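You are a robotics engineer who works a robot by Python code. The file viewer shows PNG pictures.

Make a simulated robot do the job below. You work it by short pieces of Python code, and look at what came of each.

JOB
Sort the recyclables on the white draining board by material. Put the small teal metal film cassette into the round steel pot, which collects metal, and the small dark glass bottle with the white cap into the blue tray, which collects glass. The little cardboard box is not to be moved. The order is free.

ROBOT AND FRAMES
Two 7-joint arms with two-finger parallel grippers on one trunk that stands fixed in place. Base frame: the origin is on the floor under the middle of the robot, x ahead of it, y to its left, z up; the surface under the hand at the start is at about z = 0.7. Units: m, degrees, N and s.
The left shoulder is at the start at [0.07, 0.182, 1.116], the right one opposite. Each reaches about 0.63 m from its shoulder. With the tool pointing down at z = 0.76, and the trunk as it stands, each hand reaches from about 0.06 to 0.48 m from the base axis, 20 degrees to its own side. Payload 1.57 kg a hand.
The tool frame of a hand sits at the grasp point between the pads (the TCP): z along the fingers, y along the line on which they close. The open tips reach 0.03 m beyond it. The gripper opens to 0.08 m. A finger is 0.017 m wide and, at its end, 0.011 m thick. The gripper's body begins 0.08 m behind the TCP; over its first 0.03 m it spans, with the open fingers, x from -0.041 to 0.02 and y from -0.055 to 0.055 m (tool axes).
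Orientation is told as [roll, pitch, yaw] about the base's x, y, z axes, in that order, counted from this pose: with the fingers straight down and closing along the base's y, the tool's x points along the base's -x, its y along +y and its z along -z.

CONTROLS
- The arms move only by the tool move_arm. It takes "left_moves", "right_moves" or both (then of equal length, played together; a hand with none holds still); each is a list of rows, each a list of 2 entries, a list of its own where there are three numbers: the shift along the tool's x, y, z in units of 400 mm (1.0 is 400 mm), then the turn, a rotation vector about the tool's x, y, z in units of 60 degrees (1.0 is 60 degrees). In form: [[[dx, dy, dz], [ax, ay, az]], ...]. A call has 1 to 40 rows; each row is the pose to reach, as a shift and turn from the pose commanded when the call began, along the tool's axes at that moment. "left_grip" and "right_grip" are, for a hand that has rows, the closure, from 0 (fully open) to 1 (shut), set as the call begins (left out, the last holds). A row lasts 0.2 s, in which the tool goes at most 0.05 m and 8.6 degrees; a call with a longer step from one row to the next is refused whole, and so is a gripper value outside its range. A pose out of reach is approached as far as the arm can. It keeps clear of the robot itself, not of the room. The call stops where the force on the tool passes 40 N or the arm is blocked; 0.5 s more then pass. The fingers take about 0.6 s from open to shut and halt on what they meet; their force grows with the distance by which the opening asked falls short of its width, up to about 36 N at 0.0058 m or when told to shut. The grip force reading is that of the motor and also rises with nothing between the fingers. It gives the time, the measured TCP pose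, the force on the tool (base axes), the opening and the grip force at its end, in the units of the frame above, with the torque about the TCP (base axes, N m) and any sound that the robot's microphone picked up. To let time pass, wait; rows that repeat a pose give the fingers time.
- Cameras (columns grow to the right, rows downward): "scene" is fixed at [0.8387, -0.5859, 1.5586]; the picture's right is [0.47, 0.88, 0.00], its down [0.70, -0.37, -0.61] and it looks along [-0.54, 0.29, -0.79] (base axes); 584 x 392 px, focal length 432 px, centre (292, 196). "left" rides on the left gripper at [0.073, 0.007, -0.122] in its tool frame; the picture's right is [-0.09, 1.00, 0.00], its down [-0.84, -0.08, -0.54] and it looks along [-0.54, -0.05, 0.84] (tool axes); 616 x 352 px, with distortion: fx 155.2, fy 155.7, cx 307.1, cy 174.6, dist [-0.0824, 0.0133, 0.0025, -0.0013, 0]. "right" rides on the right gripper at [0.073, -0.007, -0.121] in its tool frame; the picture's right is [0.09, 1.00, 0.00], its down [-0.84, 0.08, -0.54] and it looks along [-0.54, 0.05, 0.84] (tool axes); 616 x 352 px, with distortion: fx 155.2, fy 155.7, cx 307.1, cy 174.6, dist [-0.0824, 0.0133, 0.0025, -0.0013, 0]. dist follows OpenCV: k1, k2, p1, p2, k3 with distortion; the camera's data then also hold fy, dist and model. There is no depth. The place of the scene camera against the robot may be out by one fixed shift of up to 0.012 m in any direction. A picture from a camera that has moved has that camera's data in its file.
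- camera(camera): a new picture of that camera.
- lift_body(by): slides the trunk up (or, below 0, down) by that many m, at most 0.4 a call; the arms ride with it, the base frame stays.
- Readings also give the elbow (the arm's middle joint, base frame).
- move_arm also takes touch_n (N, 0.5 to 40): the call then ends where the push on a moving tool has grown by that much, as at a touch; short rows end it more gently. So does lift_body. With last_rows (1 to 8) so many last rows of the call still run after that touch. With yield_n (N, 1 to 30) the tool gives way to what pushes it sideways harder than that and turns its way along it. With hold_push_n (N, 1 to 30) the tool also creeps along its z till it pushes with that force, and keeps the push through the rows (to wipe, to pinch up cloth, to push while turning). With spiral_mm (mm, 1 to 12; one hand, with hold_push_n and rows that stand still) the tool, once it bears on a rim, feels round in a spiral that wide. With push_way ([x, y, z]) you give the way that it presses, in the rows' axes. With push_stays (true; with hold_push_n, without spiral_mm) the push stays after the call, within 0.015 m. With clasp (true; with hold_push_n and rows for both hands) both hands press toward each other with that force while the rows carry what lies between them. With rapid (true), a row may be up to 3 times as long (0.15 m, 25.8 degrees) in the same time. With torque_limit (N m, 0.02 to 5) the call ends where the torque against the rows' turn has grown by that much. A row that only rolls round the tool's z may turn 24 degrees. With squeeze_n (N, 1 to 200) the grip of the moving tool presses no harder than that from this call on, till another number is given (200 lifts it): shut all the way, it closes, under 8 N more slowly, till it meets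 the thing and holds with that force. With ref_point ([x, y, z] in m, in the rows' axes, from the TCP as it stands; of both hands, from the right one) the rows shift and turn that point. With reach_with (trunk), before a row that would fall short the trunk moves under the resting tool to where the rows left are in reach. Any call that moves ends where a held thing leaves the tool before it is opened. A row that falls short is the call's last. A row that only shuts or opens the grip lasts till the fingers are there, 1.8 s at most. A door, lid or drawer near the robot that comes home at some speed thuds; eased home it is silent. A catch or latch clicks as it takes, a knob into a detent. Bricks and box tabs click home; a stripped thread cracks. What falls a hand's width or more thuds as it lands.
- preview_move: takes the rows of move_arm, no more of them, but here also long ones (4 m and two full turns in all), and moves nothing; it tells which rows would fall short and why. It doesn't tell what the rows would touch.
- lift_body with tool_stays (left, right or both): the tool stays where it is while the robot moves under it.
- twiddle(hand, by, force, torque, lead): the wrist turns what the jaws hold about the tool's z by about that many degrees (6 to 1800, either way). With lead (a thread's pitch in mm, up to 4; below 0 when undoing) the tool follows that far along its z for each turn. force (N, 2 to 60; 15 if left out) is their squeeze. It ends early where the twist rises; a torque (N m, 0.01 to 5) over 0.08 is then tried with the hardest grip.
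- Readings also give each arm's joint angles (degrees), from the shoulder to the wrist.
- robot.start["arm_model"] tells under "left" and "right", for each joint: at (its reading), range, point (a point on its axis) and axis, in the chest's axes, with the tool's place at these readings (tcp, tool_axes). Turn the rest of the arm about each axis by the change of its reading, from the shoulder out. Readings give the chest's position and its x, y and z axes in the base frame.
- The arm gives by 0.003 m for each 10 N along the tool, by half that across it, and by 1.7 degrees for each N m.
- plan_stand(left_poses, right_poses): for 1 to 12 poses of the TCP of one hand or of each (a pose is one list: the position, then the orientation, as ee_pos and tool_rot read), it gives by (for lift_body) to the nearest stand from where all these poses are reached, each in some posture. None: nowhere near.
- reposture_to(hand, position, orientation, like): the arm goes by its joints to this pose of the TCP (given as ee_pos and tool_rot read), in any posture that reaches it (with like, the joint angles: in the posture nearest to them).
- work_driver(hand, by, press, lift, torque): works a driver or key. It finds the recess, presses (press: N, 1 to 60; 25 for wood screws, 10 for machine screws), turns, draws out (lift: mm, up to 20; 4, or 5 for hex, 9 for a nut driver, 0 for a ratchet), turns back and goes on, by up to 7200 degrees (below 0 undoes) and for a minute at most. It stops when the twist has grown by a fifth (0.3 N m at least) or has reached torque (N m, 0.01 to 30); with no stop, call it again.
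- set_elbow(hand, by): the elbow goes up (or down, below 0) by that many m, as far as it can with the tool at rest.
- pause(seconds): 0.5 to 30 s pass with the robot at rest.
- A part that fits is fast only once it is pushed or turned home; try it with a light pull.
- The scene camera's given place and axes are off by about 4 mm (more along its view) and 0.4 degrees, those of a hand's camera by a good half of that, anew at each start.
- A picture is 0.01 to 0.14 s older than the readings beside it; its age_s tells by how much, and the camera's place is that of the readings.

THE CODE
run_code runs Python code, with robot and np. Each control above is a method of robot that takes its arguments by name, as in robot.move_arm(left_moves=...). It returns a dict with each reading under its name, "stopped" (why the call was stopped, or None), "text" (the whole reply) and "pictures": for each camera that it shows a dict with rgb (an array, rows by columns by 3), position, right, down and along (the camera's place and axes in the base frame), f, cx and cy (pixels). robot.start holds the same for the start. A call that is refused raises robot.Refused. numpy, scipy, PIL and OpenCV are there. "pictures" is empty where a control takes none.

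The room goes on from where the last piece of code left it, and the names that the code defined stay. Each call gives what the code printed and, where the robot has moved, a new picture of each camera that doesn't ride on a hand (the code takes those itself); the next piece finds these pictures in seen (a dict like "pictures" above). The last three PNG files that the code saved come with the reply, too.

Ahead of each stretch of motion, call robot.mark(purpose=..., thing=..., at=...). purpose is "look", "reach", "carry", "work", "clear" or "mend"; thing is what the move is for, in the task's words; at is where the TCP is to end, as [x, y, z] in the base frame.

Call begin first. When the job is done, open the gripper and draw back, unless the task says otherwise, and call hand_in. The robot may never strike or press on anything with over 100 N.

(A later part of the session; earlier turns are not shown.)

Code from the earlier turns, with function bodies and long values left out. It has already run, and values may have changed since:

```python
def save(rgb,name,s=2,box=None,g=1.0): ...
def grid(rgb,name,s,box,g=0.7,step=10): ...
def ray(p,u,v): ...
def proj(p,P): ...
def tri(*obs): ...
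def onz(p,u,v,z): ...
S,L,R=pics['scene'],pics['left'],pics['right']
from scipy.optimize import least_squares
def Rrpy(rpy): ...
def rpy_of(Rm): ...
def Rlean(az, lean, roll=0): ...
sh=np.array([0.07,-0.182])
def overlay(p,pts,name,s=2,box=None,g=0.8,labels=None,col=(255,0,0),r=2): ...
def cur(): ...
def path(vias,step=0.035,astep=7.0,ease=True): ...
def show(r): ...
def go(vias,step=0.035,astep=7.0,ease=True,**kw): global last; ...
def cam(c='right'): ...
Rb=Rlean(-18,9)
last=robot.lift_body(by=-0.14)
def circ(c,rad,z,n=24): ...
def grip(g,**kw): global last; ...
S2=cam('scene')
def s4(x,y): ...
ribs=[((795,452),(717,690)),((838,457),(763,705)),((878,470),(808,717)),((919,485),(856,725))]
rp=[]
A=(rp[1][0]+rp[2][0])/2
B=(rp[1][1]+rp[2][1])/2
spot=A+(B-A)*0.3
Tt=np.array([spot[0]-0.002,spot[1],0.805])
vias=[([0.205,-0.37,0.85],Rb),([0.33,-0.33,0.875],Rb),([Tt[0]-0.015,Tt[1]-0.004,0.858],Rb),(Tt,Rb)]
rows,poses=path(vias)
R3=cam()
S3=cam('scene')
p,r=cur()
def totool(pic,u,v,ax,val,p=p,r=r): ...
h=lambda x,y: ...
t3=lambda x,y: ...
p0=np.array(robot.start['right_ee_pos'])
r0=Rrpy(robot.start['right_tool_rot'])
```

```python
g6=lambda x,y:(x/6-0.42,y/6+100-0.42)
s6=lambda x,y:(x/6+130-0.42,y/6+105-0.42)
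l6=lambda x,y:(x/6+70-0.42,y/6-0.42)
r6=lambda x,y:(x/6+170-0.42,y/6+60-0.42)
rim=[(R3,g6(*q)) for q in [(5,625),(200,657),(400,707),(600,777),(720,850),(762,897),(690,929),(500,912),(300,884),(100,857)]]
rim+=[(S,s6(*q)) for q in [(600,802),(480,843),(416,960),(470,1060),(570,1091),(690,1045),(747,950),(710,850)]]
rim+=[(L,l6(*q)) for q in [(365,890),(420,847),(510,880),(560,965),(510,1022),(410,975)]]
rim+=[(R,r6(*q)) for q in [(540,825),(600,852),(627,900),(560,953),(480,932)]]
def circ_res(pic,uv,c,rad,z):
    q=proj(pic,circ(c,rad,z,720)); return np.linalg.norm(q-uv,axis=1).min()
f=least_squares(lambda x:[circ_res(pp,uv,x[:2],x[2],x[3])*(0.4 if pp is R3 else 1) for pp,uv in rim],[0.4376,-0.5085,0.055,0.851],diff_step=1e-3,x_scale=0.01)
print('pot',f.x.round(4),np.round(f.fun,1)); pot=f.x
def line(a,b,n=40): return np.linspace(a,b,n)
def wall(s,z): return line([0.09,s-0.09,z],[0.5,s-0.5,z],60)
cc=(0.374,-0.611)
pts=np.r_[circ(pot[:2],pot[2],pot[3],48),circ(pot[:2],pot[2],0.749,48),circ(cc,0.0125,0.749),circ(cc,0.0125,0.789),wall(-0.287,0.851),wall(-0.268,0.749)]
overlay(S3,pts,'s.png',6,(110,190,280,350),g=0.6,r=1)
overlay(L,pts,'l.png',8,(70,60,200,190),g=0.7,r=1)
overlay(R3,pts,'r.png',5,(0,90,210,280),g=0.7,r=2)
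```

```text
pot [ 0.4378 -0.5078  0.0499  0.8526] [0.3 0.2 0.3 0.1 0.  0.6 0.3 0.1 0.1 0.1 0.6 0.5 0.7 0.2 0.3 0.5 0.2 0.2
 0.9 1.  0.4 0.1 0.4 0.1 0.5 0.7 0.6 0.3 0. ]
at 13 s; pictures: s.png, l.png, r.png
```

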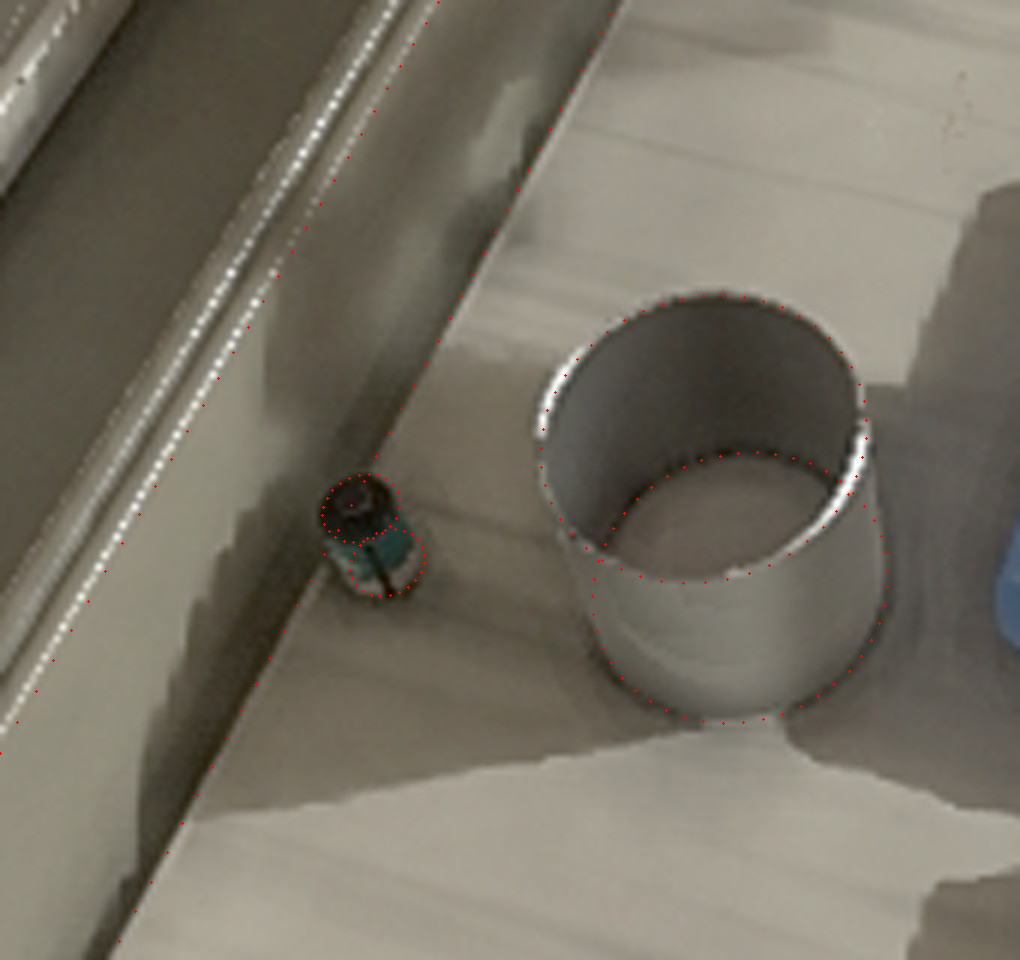

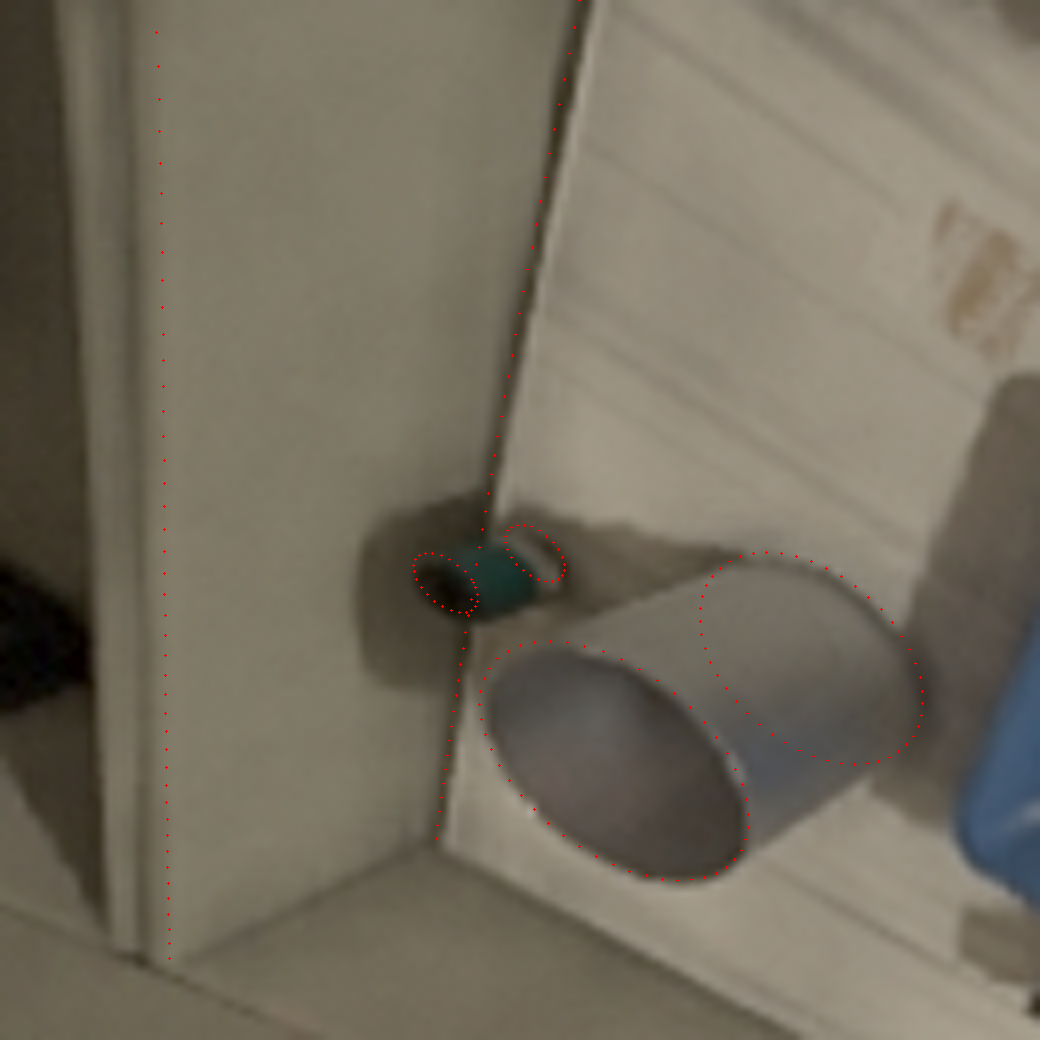

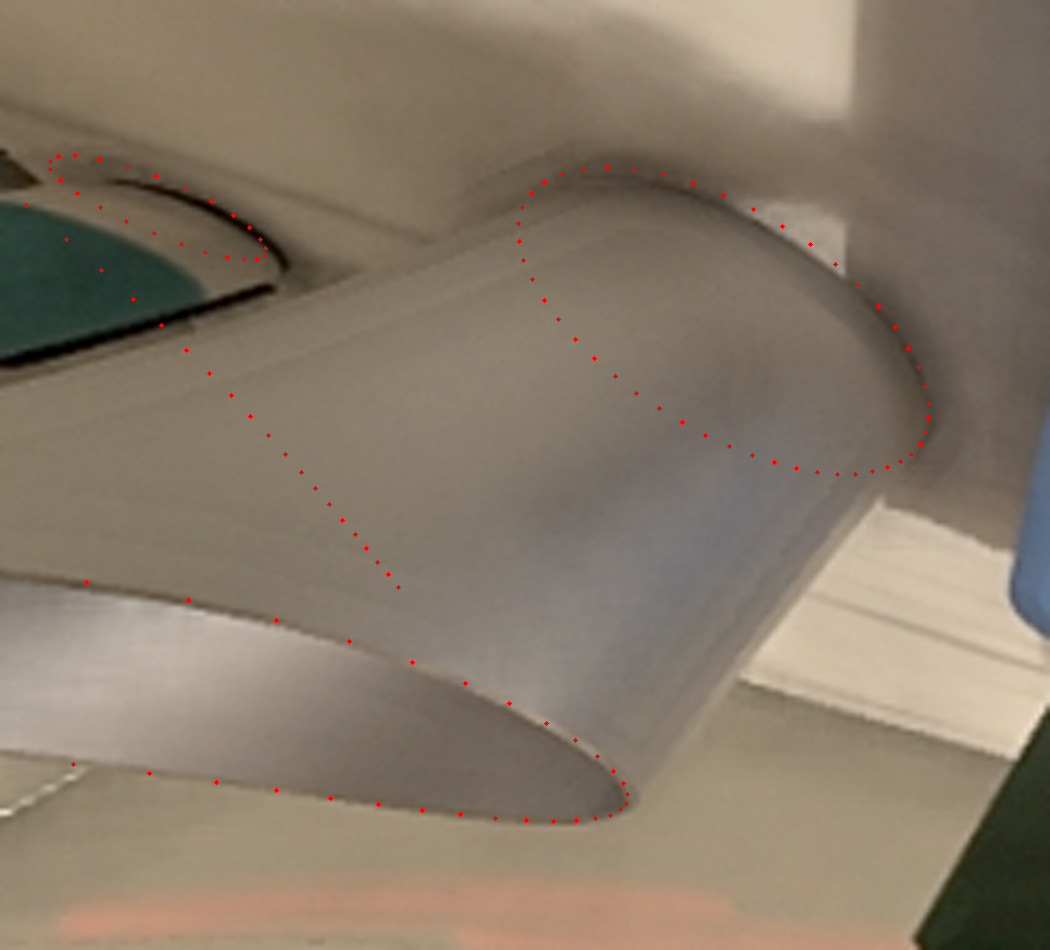

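```python
def boxpts(x0,x1,y0,y1,z0,z1,d=0.004):
    xs,ys,zs=[np.linspace(a,b,max(2,int(np.ceil(abs(b-a)/d))+1)) for a,b in((x0,x1),(y0,y1),(z0,z1))]
    G=np.stack(np.meshgrid(xs,ys,zs,indexing='ij'),-1);m=np.zeros(G.shape[:3],bool)
    m[[0,-1]]=1;m[:,[0,-1]]=1;m[:,:,[0,-1]]=1
    return G[m]
def handpts(g):
    P={}
    P['tip']=np.vstack([boxpts(-.0085,.0085,s*g/2,s*(g/2+.011),-.012,.03) for s in(1,-1)])
    P['finger']=np.vstack([boxpts(-.009,.009,s*g/2,s*(g/2+.014),-.07,-.012) for s in(1,-1)]+[boxpts(-.01,.01,s*g/2,s*(g/2+.016),-.09,-.07) for s in(1,-1)])
    P['body']=np.vstack([boxpts(-.016,.016,-.042,.042,-.102,-.08),boxpts(-.02,.02,-.039,.039,-.125,-.102),boxpts(-.041,0,-.018,.018,-.12,-.08)])
    a=np.linspace(0,2*np.pi,40);P['wrist']=np.vstack([np.c_[.038*np.cos(a),.038*np.sin(a),np.full(40,z)] for z in np.arange(-.2,-.124,.008)])
    P['cam']=np.vstack([boxpts(.06,.095,-.029,.015,-.15,-.112),boxpts(.02,.07,-.02,.02,-.15,-.125)])
    return P
WS=-0.286;WZ=0.853
def clear(P):
    n=(P[:,0]+P[:,1]-WS)/2**.5;dz=P[:,2]-WZ
    dn=np.maximum(n,-n-0.04)
    w=np.where((dn>0)|(dz>0),np.hypot(np.maximum(dn,0),np.maximum(dz,0)),np.maximum(dn,dz))
    rr=np.hypot(P[:,0]-pot[0],P[:,1]-pot[1]);dr=np.abs(rr-0.0492)-0.001
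    q=np.hypot(dr,np.maximum(P[:,2]-pot[3],0))
    return w.min(),q.min(),(P[:,2]-0.749).min()
shoulder=np.array([0.0705,-0.1805,0.9743])
def reach(p,r): return np.linalg.norm(p-0.21*r[:,2]-shoulder)
def report(p,r,g):
    H=handpts(g); return {k:np.round(np.array(clear(p+v@r.T))*1000).astype(int).tolist() for k,v in H.items()},round(reach(p,r),4)
C=np.array([0.375,-0.6118])
H=np.vstack(list(handpts(0.042).values()))
res=[]
for lean in [30,32,34,36,38,41,45]:
  for az in range(-70,-39,3):
    for zc,d in [(0.775,0.02),(0.778,0.02),(0.778,0.015),(0.775,0.012)]:
        r=Rlean(az,lean);p=np.r_[C,zc]-d*r[:,2]
        w,q,b=clear(p+H@r.T);res.append((min(w,q),lean,az,zc,d,w,q,b,reach(p,r)))
res=np.array(res)
np.set_printoptions(suppress=True,linewidth=150,precision=4)
for lean in [30,32,34,36,38,41,45]:
    a=res[res[:,1]==lean];print(a[np.argsort(-a[:,0])[:3]])
p,r=cur()
Hh=handpts(0.0286)
overlay(S3,np.vstack([p+v@r.T for k,v in Hh.items()])[::3],'s.png',9,(295,135,375,260),g=0.6,r=1)
pl=np.array(last['left_ee_pos']);rl=Rrpy(last['left_tool_rot'])
overlay(S3,[pl+rl@[0.073,0.007,-0.122]],'l.png',8,(395,0,495,130),g=0.5,r=3)
```

```text
[[  0.0011  30.     -55.       0.775    0.02     0.0011   0.02     0.0131   0.413 ]
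 [  0.0011  30.     -55.       0.778    0.02     0.0011   0.0207   0.0161   0.413 ]
 [  0.0011  30.     -52.       0.775    0.02     0.0011   0.0231   0.0131   0.4131]]
[[  0.0012  32.     -52.       0.778    0.02     0.0012   0.0239   0.016    0.4063]
 [  0.0011  32.     -55.       0.778    0.02     0.0011   0.0206   0.016    0.4061]
 [  0.0011  32.     -55.       0.775    0.02     0.0011   0.02     0.013    0.4061]]
[[  0.0013  34.     -52.       0.778    0.02     0.0013   0.0239   0.016    0.3996]
 [  0.0011  34.     -55.       0.778    0.02     0.0011   0.0206   0.016    0.3994]
 [  0.0011  34.     -55.       0.775    0.02     0.0011   0.0199   0.013    0.3994]]
[[  0.0014  36.     -52.       0.778    0.02     0.0014   0.0238   0.0159   0.3931]
 [  0.0011  36.     -55.       0.778    0.02     0.0011   0.0205   0.0159   0.3929]
 [  0.0011  36.     -55.       0.775    0.02     0.0011   0.0199   0.0129   0.393 ]]
[[  0.0014  38.     -52.       0.778    0.02     0.0014   0.0239   0.0159   0.3869]
 [  0.001   38.     -55.       0.778    0.02     0.001    0.0205   0.0159   0.3867]
 [  0.001   38.     -55.       0.775    0.02     0.001    0.0199   0.0129   0.3868]]
[[  0.0012  41.     -52.       0.778    0.02     0.0012   0.024    0.0159   0.378 ]
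 [  0.001   41.     -55.       0.778    0.02     0.001    0.0205   0.0159   0.3777]
 [  0.001   41.     -55.       0.775    0.02     0.001    0.0199   0.0129   0.3779]]
[[  0.0014  45.     -52.       0.778    0.02     0.0014   0.0242   0.0159   0.3671]
 [  0.001   45.     -52.       0.775    0.02     0.001    0.0236   0.0129   0.3674]
 [  0.001   45.     -55.       0.775    0.02     0.001    0.0202   0.0129   0.3672]]
at 13 s; pictures: s.png, l.png
```

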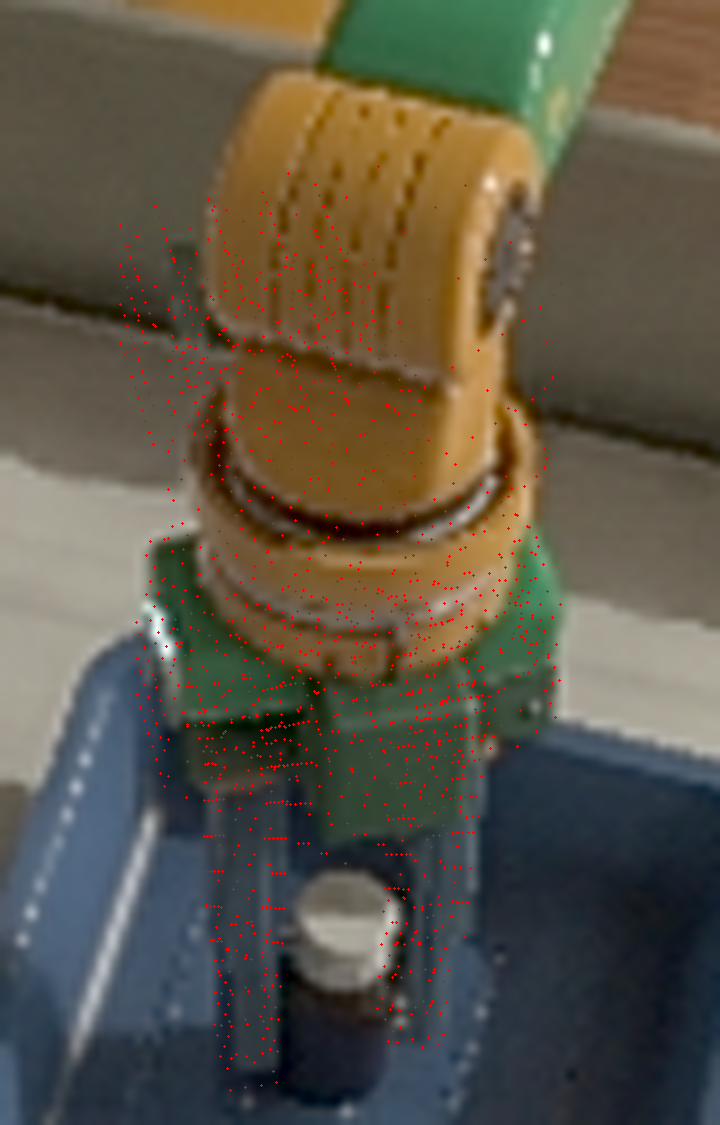

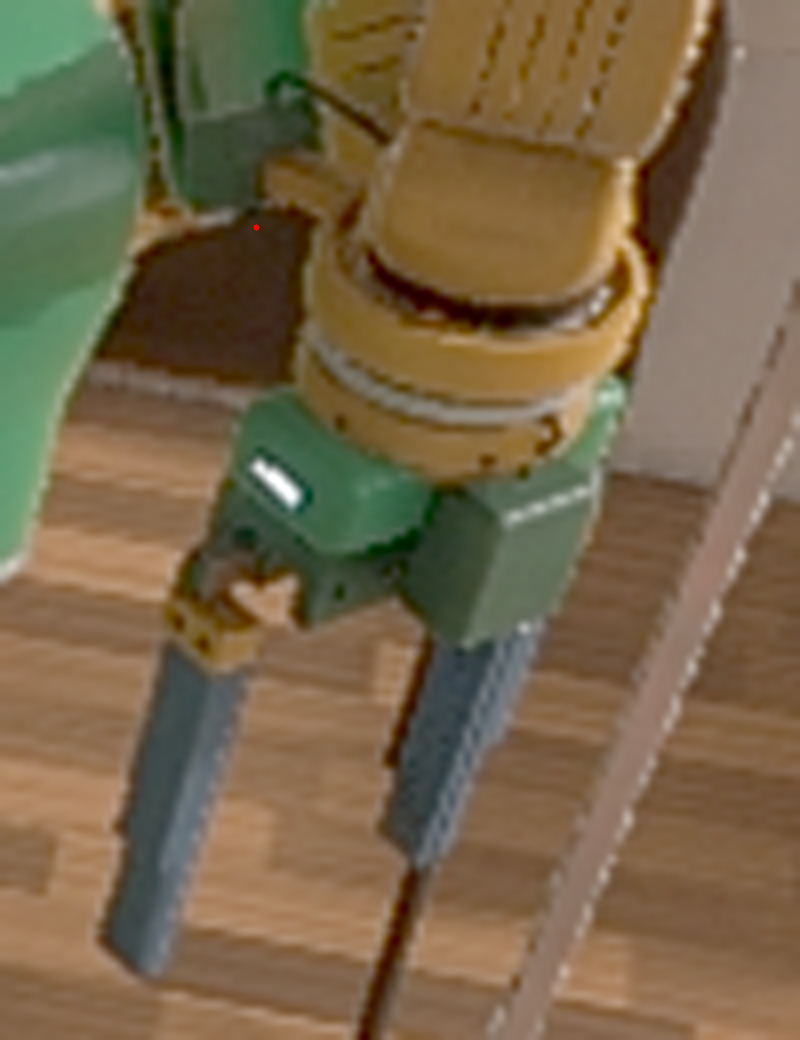

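```python
def dirv(az): return np.array([np.cos(np.radians(az)),np.sin(np.radians(az)),0])
for lean in [28,30,31,32,33,34]:
    r=Rlean(-56,lean);p=np.r_[C,0.778]-0.02*r[:,2]
    vias=[([0.45,-0.29,0.87],Rlean(-20,10)),([0.40,-0.44,0.93],Rlean(-40,22)),(p-0.11*r[:,2]+[0,0,0.02],r),(p,r)]
    rows,_=path(vias); print(lean,round(reach(p,r),4),robot.preview_move(right_moves=rows)['text'], report(p,r,0.036))
Hr=np.vstack(list(handpts(0.034).values()))
for lg in [32]:
  for lp in [32,28,25,22]:
    out=[]
    for off in np.arange(0.005,0.032,0.002):
        r=Rlean(-42,lp);c=np.r_[pot[:2],0.752+0.029+0.0125*np.sin(np.radians(lg-lp))]+dirv(-42)*off
        p=c-0.02*r[:,2]
        out.append((round(off,3),round(clear(p+Hr@r.T)[1]*1000,1),round(reach(p,r),3)))
    print(lp,[tuple(map(float,o)) for o in out])
```

```text
28 0.4201 every row is in reach ({'tip': [4, 36, 16], 'finger': [5, 26, 53], 'body': [8, 20, 110], 'wrist': [50, 58, 142], 'cam': [31, 64, 101]}, np.float64(0.4201))
30 0.413 every row is in reach ({'tip': [4, 36, 16], 'finger': [5, 26, 52], 'body': [7, 20, 108], 'wrist': [48, 57, 138], 'cam': [30, 63, 96]}, np.float64(0.413))
31 0.4095 every row is in reach ({'tip': [4, 36, 16], 'finger': [5, 26, 52], 'body': [6, 20, 106], 'wrist': [46, 56, 136], 'cam': [30, 63, 93]}, np.float64(0.4095))
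32 0.4061 every row is in reach ({'tip': [4, 35, 16], 'finger': [5, 26, 51], 'body': [6, 19, 105], 'wrist': [45, 55, 134], 'cam': [30, 62, 91]}, np.float64(0.4061))
33 0.4027 every row is in reach ({'tip': [4, 35, 16], 'finger': [5, 26, 51], 'body': [6, 19, 104], 'wrist': [44, 55, 132], 'cam': [30, 62, 88]}, np.float64(0.4027))
34 0.3994 every row is in reach ({'tip': [4, 35, 16], 'finger': [5, 26, 50], 'body': [6, 19, 103], 'wrist': [43, 54, 130], 'cam': [30, 62, 85]}, np.float64(0.3994))
32 [(0.005, 0.1, 0.375), (0.007, 0.1, 0.377), (0.009, 0.1, 0.379), (0.011, 0.1, 0.381), (0.013, 0.2, 0.383), (0.015, 0.0, 0.385), (0.017, 0.5, 0.387), (0.019, 0.4, 0.389), (0.021, 0.0, 0.391), (0.023, 1.4, 0.393), (0.025, 1.4, 0.395), (0.027, 0.2, 0.397), (0.029, 0.1, 0.399), (0.031, 0.0, 0.401)]
28 [(0.005, 0.1, 0.389), (0.007, 0.0, 0.391), (0.009, 0.5, 0.393), (0.011, 1.0, 0.395), (0.013, 1.6, 0.397), (0.015, 2.9, 0.399), (0.017, 4.1, 0.401), (0.019, 4.6, 0.403), (0.021, 4.8, 0.405), (0.023, 3.2, 0.407), (0.025, 1.6, 0.409), (0.027, 0.0, 0.411), (0.029, 0.1, 0.413), (0.031, 0.2, 0.415)]
25 [(0.005, 0.5, 0.4), (0.007, 1.0, 0.402), (0.009, 2.3, 0.404), (0.011, 3.8, 0.406), (0.013, 5.2, 0.408), (0.015, 6.5, 0.41), (0.017, 7.8, 0.412), (0.019, 6.5, 0.414), (0.021, 5.0, 0.416), (0.023, 3.4, 0.418), (0.025, 1.9, 0.42), (0.027, 0.2, 0.422), (0.029, 0.1, 0.424), (0.031, 0.3, 0.426)]
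22 [(0.005, 3.1, 0.411), (0.007, 4.6, 0.413), (0.009, 5.9, 0.415), (0.011, 7.2, 0.417), (0.013, 8.4, 0.419), (0.015, 9.6, 0.421), (0.017, 8.2, 0.423), (0.019, 6.7, 0.425), (0.021, 5.2, 0.427), (0.023, 3.7, 0.429), (0.025, 2.1, 0.431), (0.027, 0.5, 0.433), (0.029, 0.0, 0.435), (0.031, 0.2, 0.437)]
at 13 s; pictures: scene
```

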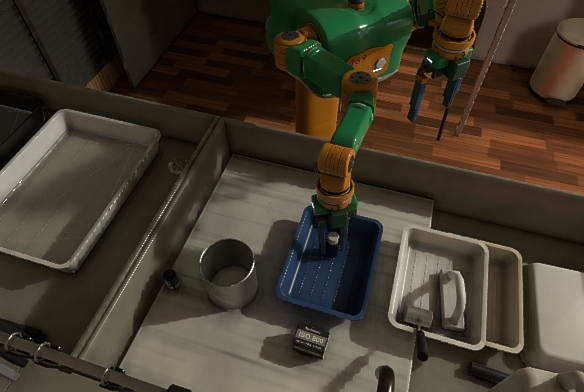

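```python
Rc=Rlean(-57,31)
Cg=np.r_[C,0.778]-0.02*Rc[:,2]
preC=Cg-0.088*Rc[:,2]
p,r=cur()
up=p-0.062*r[:,2]
vias=[(up,r),([0.405,-0.37,0.893],Rlean(-33,17)),([0.352,-0.49,0.898],Rlean(-51,28)),(preC,Rc)]
rows,poses=path(vias)
H40=np.vstack(list(handpts(0.04).values()))
cl=np.array([clear(pp+H40@rr.T) for pp,rr in poses]);print((cl*1000).round().T)
pv=robot.preview_move(right_moves=rows)['text'];print(len(rows),pv)
assert cl[:,:2].min()>0.008 and 'every row' in pv
robot.mark(purpose='clear',thing='small dark glass bottle with the white cap',at=up.tolist())
grip(0.5)
robot.mark(purpose='reach',thing='small teal metal film cassette',at=preC.tolist())
go(vias)
R4=cam(); S4=cam('scene')
p,r=cur()
tips=np.array([p+r@[x,y,0.03] for x in (0.0085,-0.0085) for y in (-0.02,0.02,-0.031,0.031)])
pts=np.r_[tips,circ(pot[:2],pot[2],pot[3],48),circ(C,0.0125,0.749),circ(C,0.0125,0.789),wall(-0.287,0.851),wall(-0.268,0.749)]
overlay(R4,pts,'r.png',7,(225,80,405,230),r=1)
save(R4['rgb'],'r2.png',2,None,0.7)
overlay(S4,pts,'s.png',5,(110,150,380,330),g=0.6,r=1)
```

```text
[[252. 257. 260. 254. 237. 205. 174. 141. 109.  82.  61.  40.  23.  11.]
 [133. 134. 135. 123.  95.  66.  47.  38.  30.  23.  17.  13.  19.  28.]
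 [ 34.  57.  76.  91. 104. 112. 114. 116. 118. 118. 117. 109.  99.  91.]]
14 every row is in reach
{'t': 13.2, 'stopped': None, 'right_ee_pos': [0.4649, -0.2923, 0.7953], 'right_tool_rot': [-0.1, -9.2, -17.8], 'right_wrist_force': [0.1, 0.2, 1.0], 'right_finger_gap': 0.04, 'right_gripper_force': 0.0, 'right_joint angles': [95.3, -17.1, 91.3, 68.0, 90.6, 84.3, 146.6], 'right_elbow': [0.2836, -0.1415, 0.9921], 'chest position': [0.0028, -0.0002, 0.9743]}
   right joints allow a turn about the tool's z of: [20.0, -320.0]
{'t': 16.5, 'stopped': None, 'right_ee_pos': [0.3429, -0.5637, 0.8714], 'right_tool_rot': [-0.1, -31.0, -56.9], 'right_wrist_force': [0.6, 0.3, 0.1], 'right_finger_gap': 0.04, 'right_gripper_force': 0.0, 'right_joint angles': [103.9, 18.2, 82.9, 71.8, 96.4, 71.0, 143.5], 'right_elbow': [0.2645, -0.2712, 1.0245], 'chest position': [0.0032, -0.0026, 0.975]}
   right joints allow a turn about the tool's z of: [20.0, -320.0]
at 16 s; pictures: scene, r.png, r2.png, s.png
```

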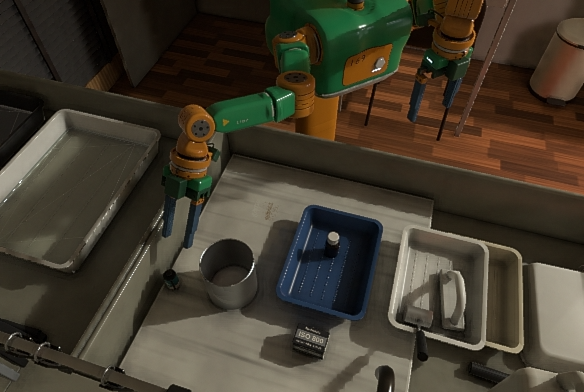

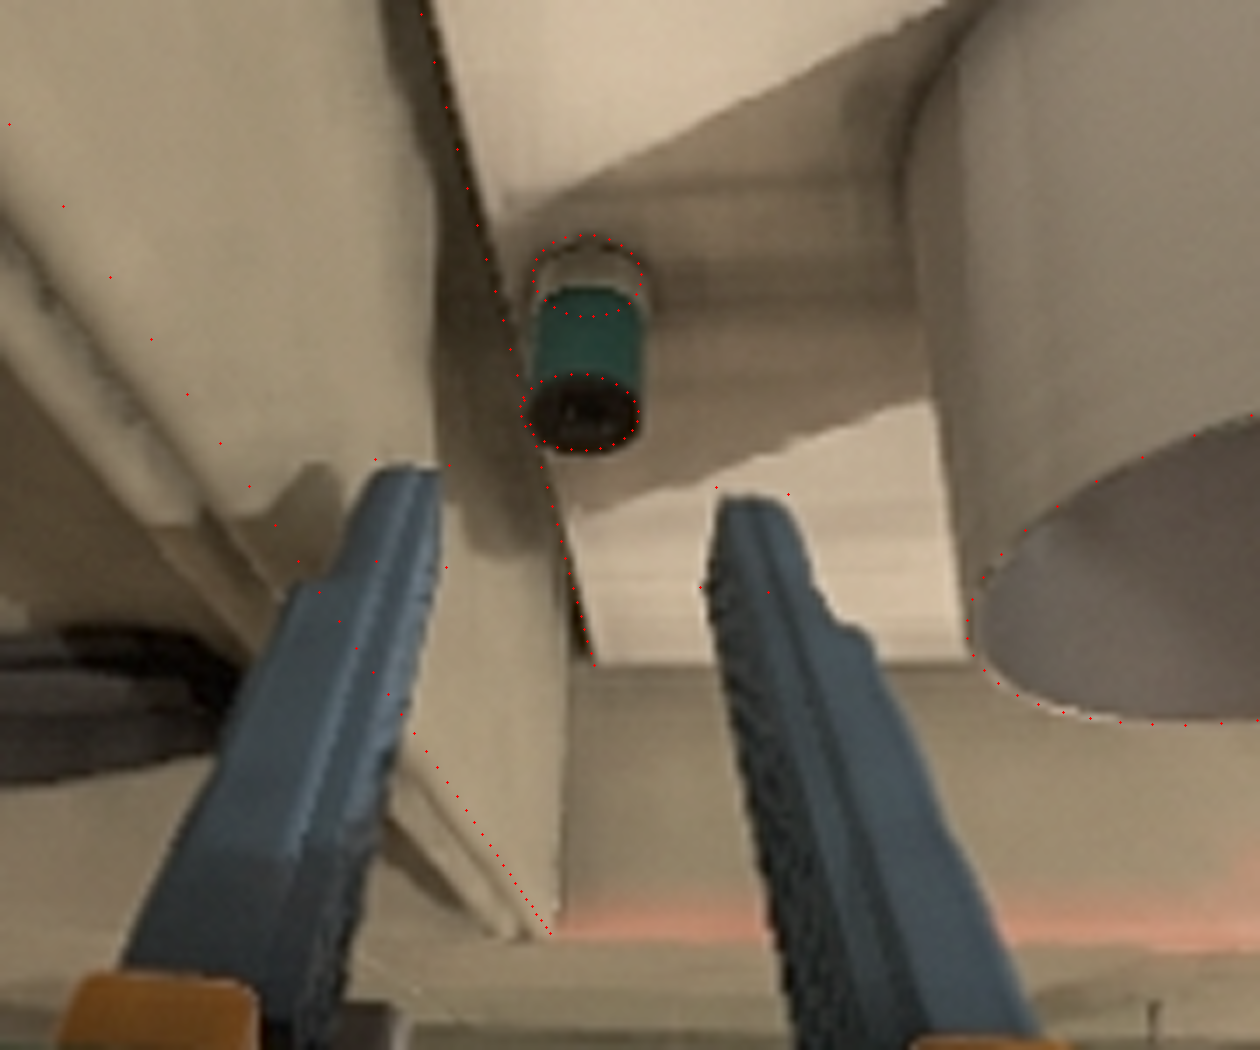

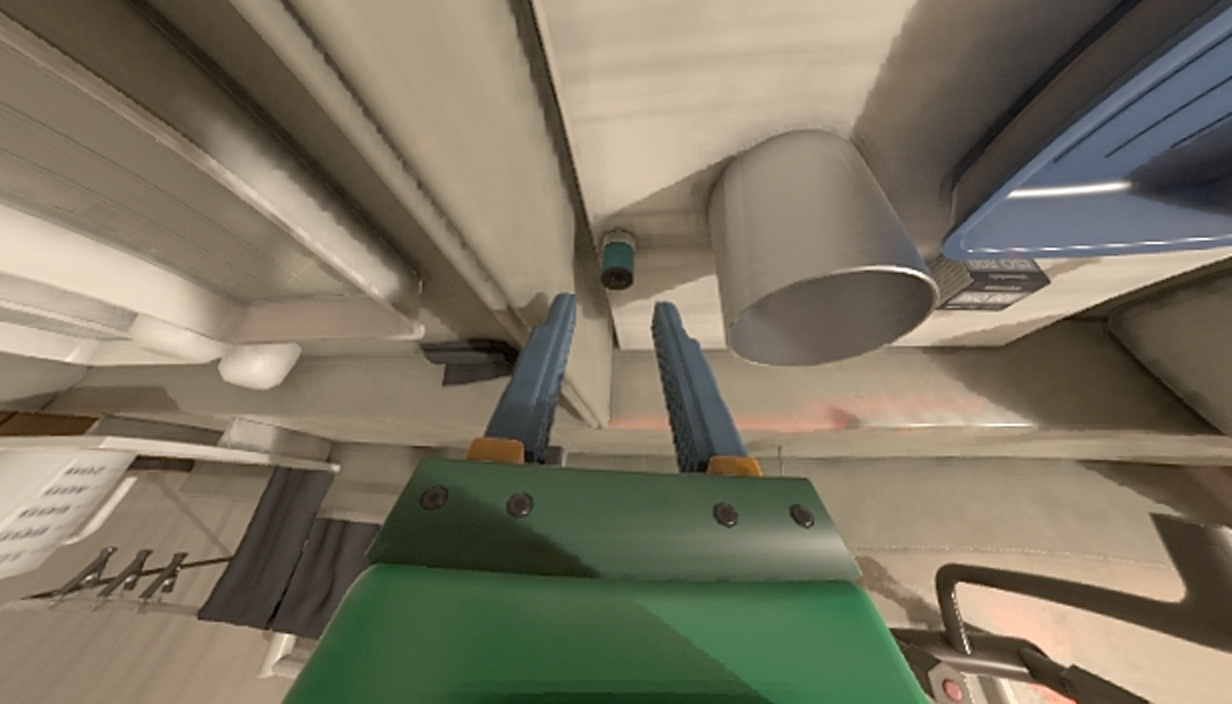

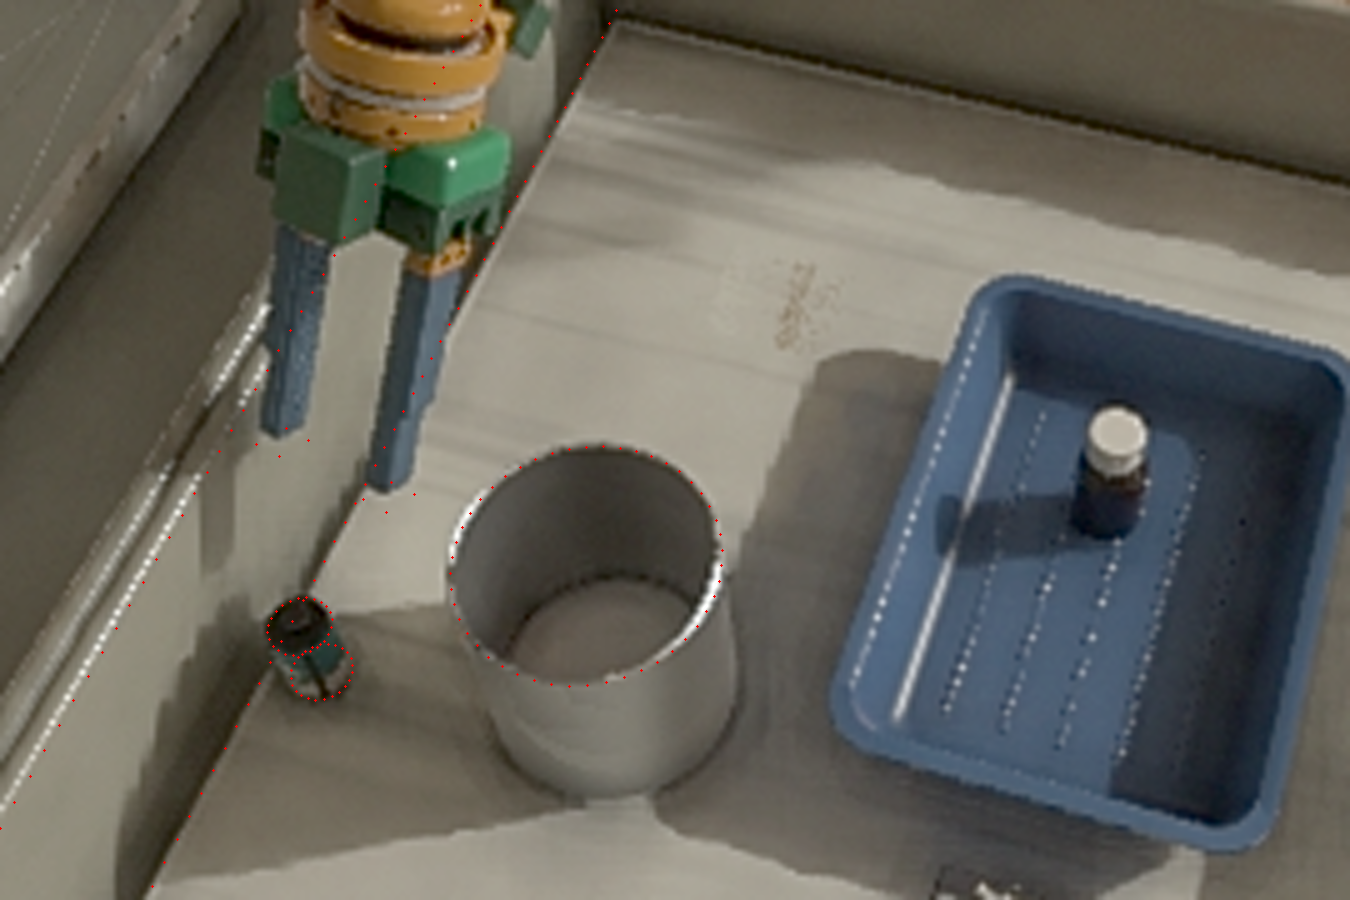

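```python
WS=-0.284
C=np.array([0.3755,-0.6120])
Cg=np.r_[C,0.777]-0.019*Rc[:,2]+0.0013*Rc[:,1]
print(Cg,Rc[:,1],report(Cg,Rc,0.036))
robot.mark(purpose='reach',thing='small teal metal film cassette',at=Cg.tolist())
go([(Cg,Rc)],step=0.012,ease=False,right_grip=0.55,touch_n=4)
R5=cam(); S5=cam('scene')
overlay(R5,np.r_[circ(C,0.0125,0.749),circ(C,0.0125,0.789)],'r.png',7,(235,90,385,230),r=1)
save(S5['rgb'],'s.png',7,(130,170,280,320),0.55)
```

```text
[ 0.3713 -0.6031  0.7933] [0.8387 0.5446 0.    ] ({'tip': [4, 34, 14], 'finger': [5, 24, 50], 'body': [7, 16, 105], 'wrist': [46, 53, 134], 'cam': [32, 59, 91]}, np.float64(0.4107))
{'t': 21.3, 'stopped': None, 'right_ee_pos': [0.3694, -0.6064, 0.7932], 'right_tool_rot': [0.0, -31.0, -57.0], 'right_wrist_force': [-0.5, 0.0, -0.8], 'right_finger_gap': 0.0356, 'right_gripper_force': 0.1, 'right_joint angles': [90.9, 34.4, 91.4, 41.5, 99.3, 60.0, 158.2], 'right_elbow': [0.2373, -0.3259, 0.9773], 'chest position': [0.0033, -0.0025, 0.975]}
   right joints allow a turn about the tool's z of: [10.0, -340.0]
at 21 s; pictures: scene, r.png, s.png
```

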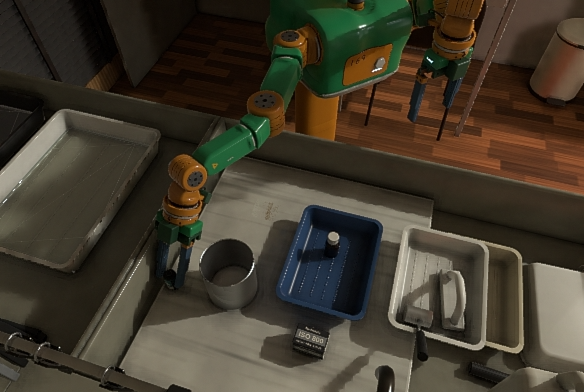

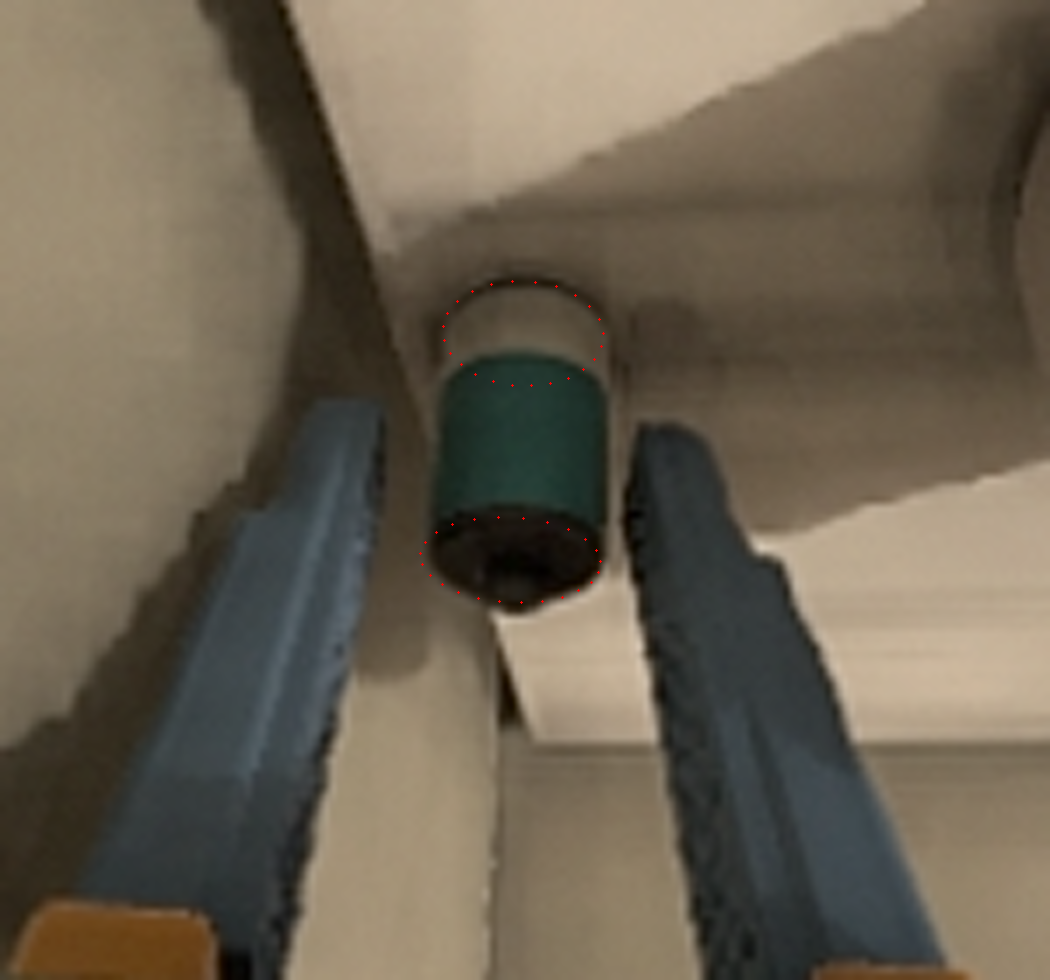

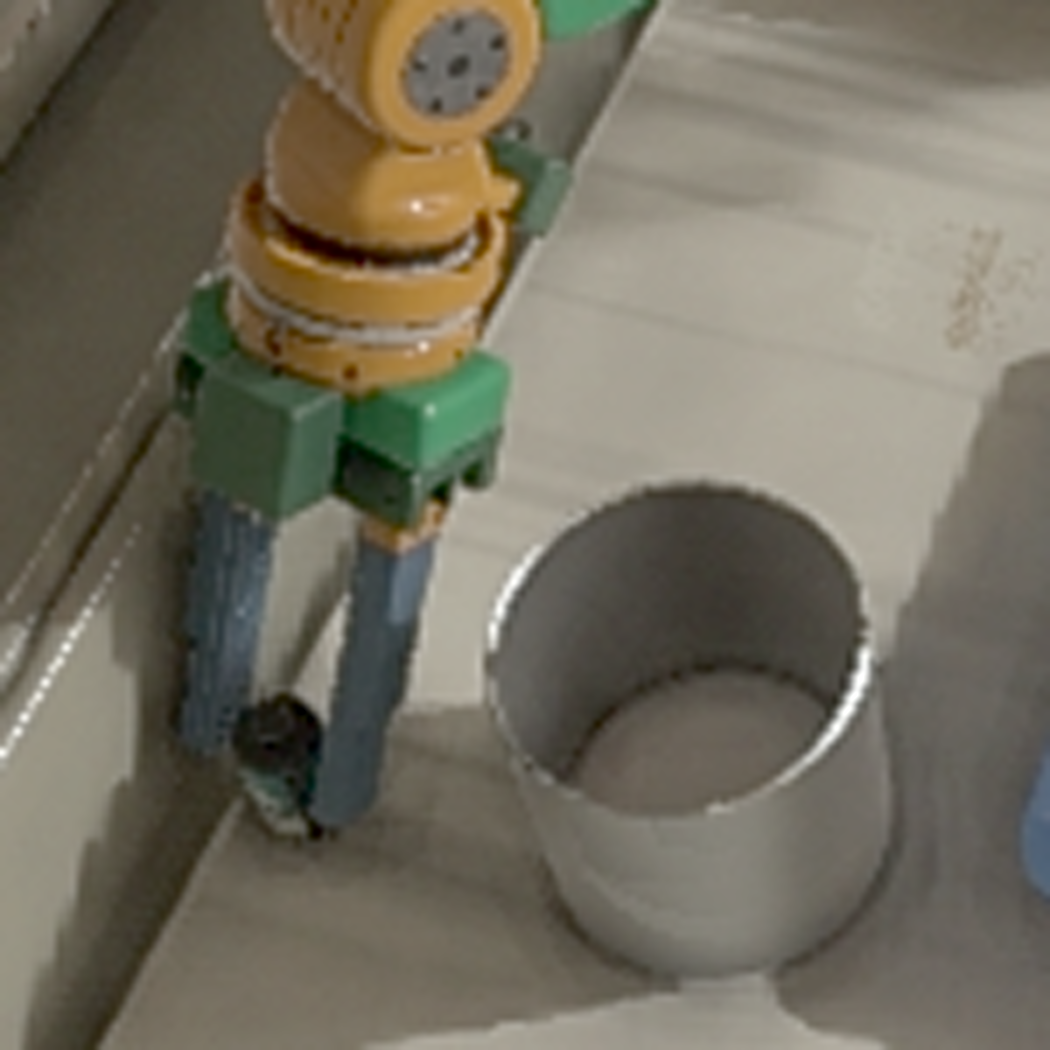

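```python
last=robot.move_arm(right_moves=[[[0,0.002/0.4,0],[0,0,0]]]*5,right_grip=1.0,squeeze_n=12); show(last)
R6=cam(); S6=cam('scene')
overlay(R6,np.r_[circ(C,0.0125,0.749),circ(C,0.0125,0.789)],'r.png',7,(235,90,385,230),r=1)
save(S6['rgb'],'s.png',7,(130,170,280,320),0.55)
```

```text
{'t': 22.8, 'stopped': None, 'right_ee_pos': [0.3716, -0.6053, 0.7943], 'right_tool_rot': [0.1, -30.9, -57.1], 'right_wrist_force': [0.1, 0.0, 0.8], 'right_finger_gap': 0.0243, 'right_gripper_force': 10.2, 'right_joint angles': [91.0, 34.0, 91.3, 41.6, 99.1, 60.1, 158.6], 'right_elbow': [0.24, -0.3221, 0.9764], 'chest position': [0.0033, -0.0026, 0.975]}
   right joints allow a turn about the tool's z of: [10.0, -340.0]
at 23 s; pictures: scene, r.png, s.png
```

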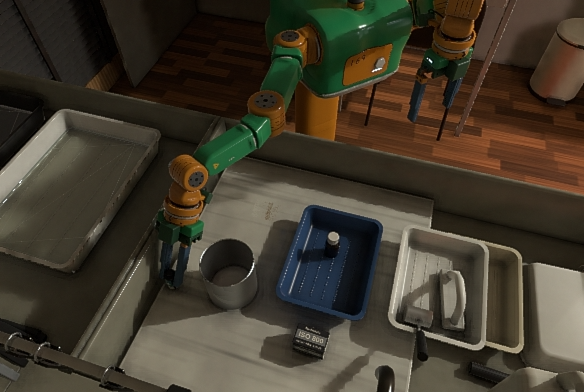

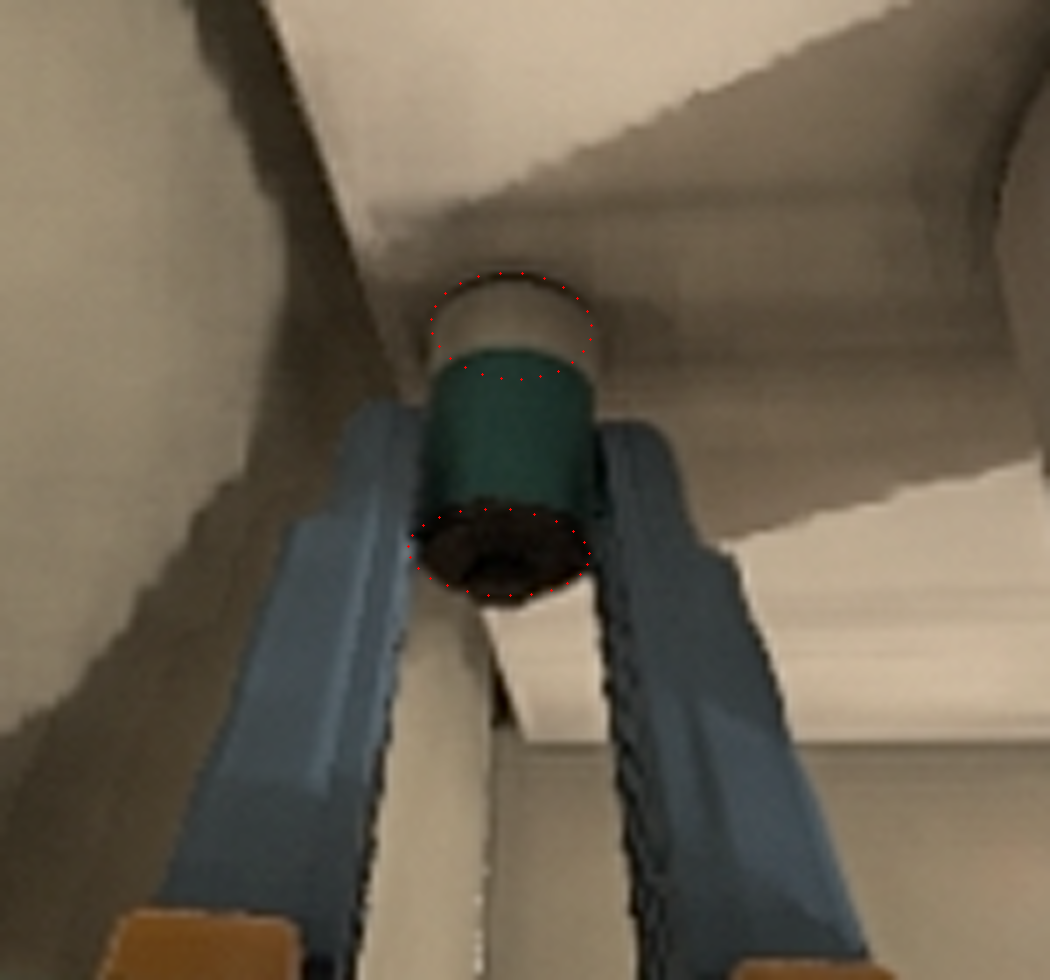

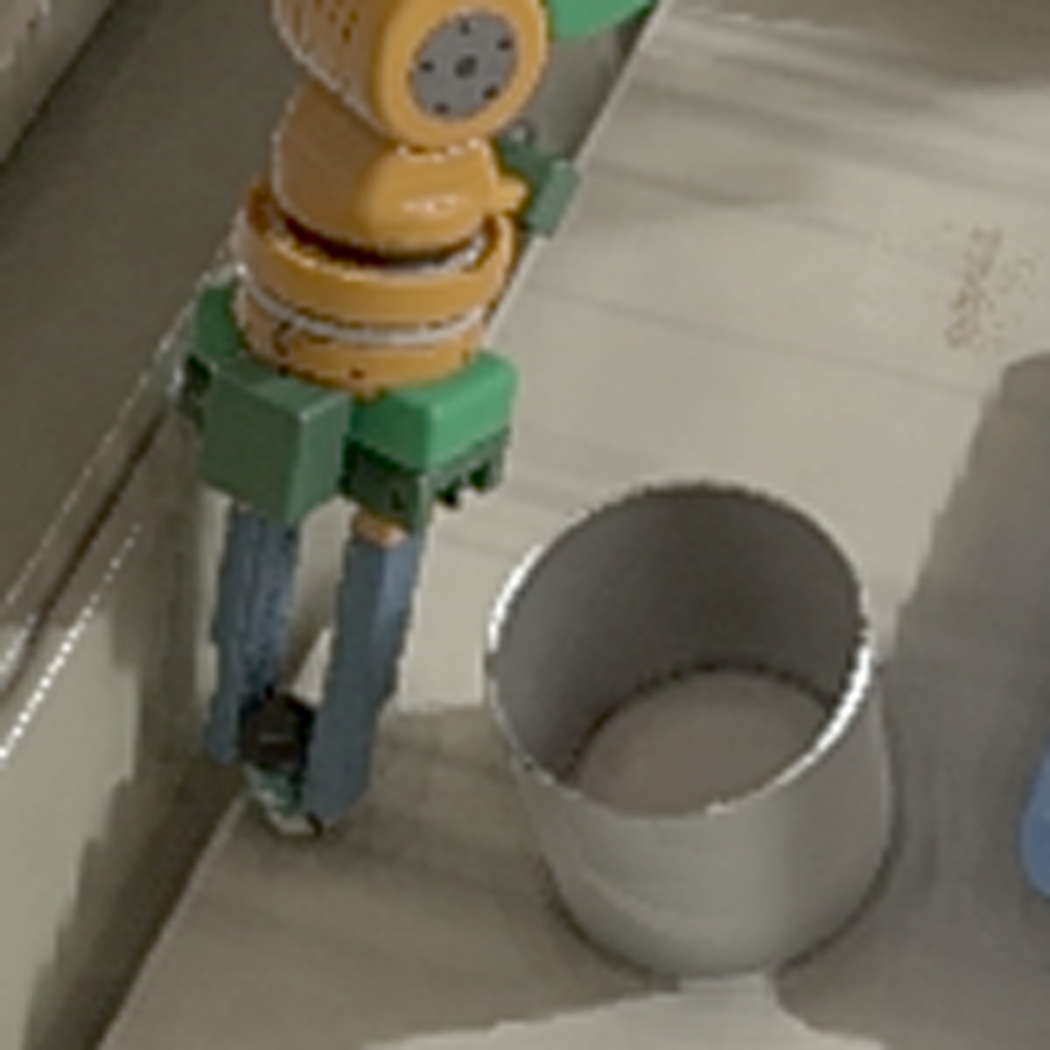

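```python
p,r=cur()
cass_t=(np.r_[circ(C,0.0135,0.749),circ(C,0.0135,0.77),circ(C,0.0135,0.789)]-p)@r
cb_t=(np.r_[C,0.749]-p)@r; print('bottom centre in tool',cb_t)
Hh=np.vstack(list(handpts(0.0245).values())+[cass_t]); Ho=np.vstack(list(handpts(0.033).values()))
def pose_for(off,zb,az,lean):
    rr=Rlean(az,lean); return np.r_[pot[:2],zb]+dirv(az)*off-rr@cb_t, rr
for lean in [28,27,26]:
    print(lean,[(round(o,3),round(clear(pose_for(o,0.753,-42,lean)[0]+Hh@Rlean(-42,lean).T)[1]*1e3,1).item(),round(clear(pose_for(o,0.753,-42,lean)[0]+Ho@Rlean(-42,lean).T)[1]*1e3,1).item(),round(reach(*pose_for(o,0.753,-42,lean)),3).item()) for o in [.013,.015,.017,.019,.021,.023,.025]])
Pin=pose_for(0.018,0.775,-42,27)
vias=[(p+[-0.006,0.028,0.06],r),([0.372,-0.548,0.915],Rlean(-53,31)),([0.415,-0.507,0.918],Rlean(-45,30)),pose_for(0.006,0.835,-42,28.5),Pin]
rows,poses=path(vias,step=0.028)
dense=path(vias,step=0.006)[1]
cl=np.array([clear(pp+Hh@rr.T)+(reach(pp,rr),) for pp,rr in dense]);print((cl*1000).round()[::2].T)
print(len(rows),robot.preview_move(right_moves=rows)['text'])
print(np.array([p for p,_ in poses]).round(3))
```

```text
bottom centre in tool [ 0.0166 -0.0004  0.0428]
28 [(0.013, 4.8, 3.2, 0.401), (0.015, 6.0, 3.8, 0.403), (0.017, 7.3, 4.8, 0.405), (0.019, 5.8, 3.3, 0.407), (0.021, 4.1, 1.7, 0.409), (0.023, 2.4, 0.1, 0.411), (0.025, 0.7, 0.1, 0.413)]
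27 [(0.013, 6.4, 4.5, 0.405), (0.015, 7.6, 5.2, 0.407), (0.017, 7.1, 4.5, 0.409), (0.019, 5.5, 3.0, 0.411), (0.021, 3.8, 1.4, 0.413), (0.023, 2.1, 0.2, 0.415), (0.025, 0.4, 0.1, 0.417)]
26 [(0.013, 7.9, 5.8, 0.409), (0.015, 8.4, 5.8, 0.411), (0.017, 6.8, 4.2, 0.413), (0.019, 5.2, 2.7, 0.415), (0.021, 3.5, 1.1, 0.417), (0.023, 1.8, 0.0, 0.419), (0.025, 0.0, 0.2, 0.421)]
[[  7.  10.  11.  12.  14.  16.  18.  21.  24.  27.  31.  38.  46.  55.  61.  70.  83.  97. 110. 118. 121. 124. 127. 129. 129. 128. 128. 124. 120.
  117. 115. 112.]
 [ 18.  20.  23.  28.  29.  28.  26.  24.  23.  23.  21.  20.  24.  23.  22.  19.  19.  20.  21.  26.  28.  29.  24.  17.  14.  12.  10.   9.   8.
    7.   7.   6.]
 [  2.   7.  13.  20.  27.  35.  43.  51.  61.  71.  84.  97. 108. 117. 121. 122. 123. 123. 123. 123. 119. 109.  97.  86.  77.  68.  59.  51.  44.
   37.  31.  25.]
 [412. 409. 407. 404. 401. 399. 396. 394. 391. 390. 389. 389. 389. 389. 387. 384. 382. 383. 386. 390. 395. 398. 401. 402. 403. 405. 406. 407. 409.
  410. 411. 411.]]
14 every row is in reach
[[ 0.369 -0.6    0.806]
 [ 0.367 -0.593  0.821]
 [ 0.366 -0.584  0.839]
 [ 0.366 -0.575  0.86 ]
 [ 0.367 -0.565  0.888]
 [ 0.37  -0.554  0.911]
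 [ 0.379 -0.537  0.916]
 [ 0.401 -0.514  0.918]
 [ 0.42  -0.507  0.916]
 [ 0.434 -0.507  0.892]
 [ 0.441 -0.508  0.87 ]
 [ 0.445 -0.511  0.851]
 [ 0.447 -0.514  0.834]
 [ 0.448 -0.516  0.821]]
at 23 s; pictures: scene
```

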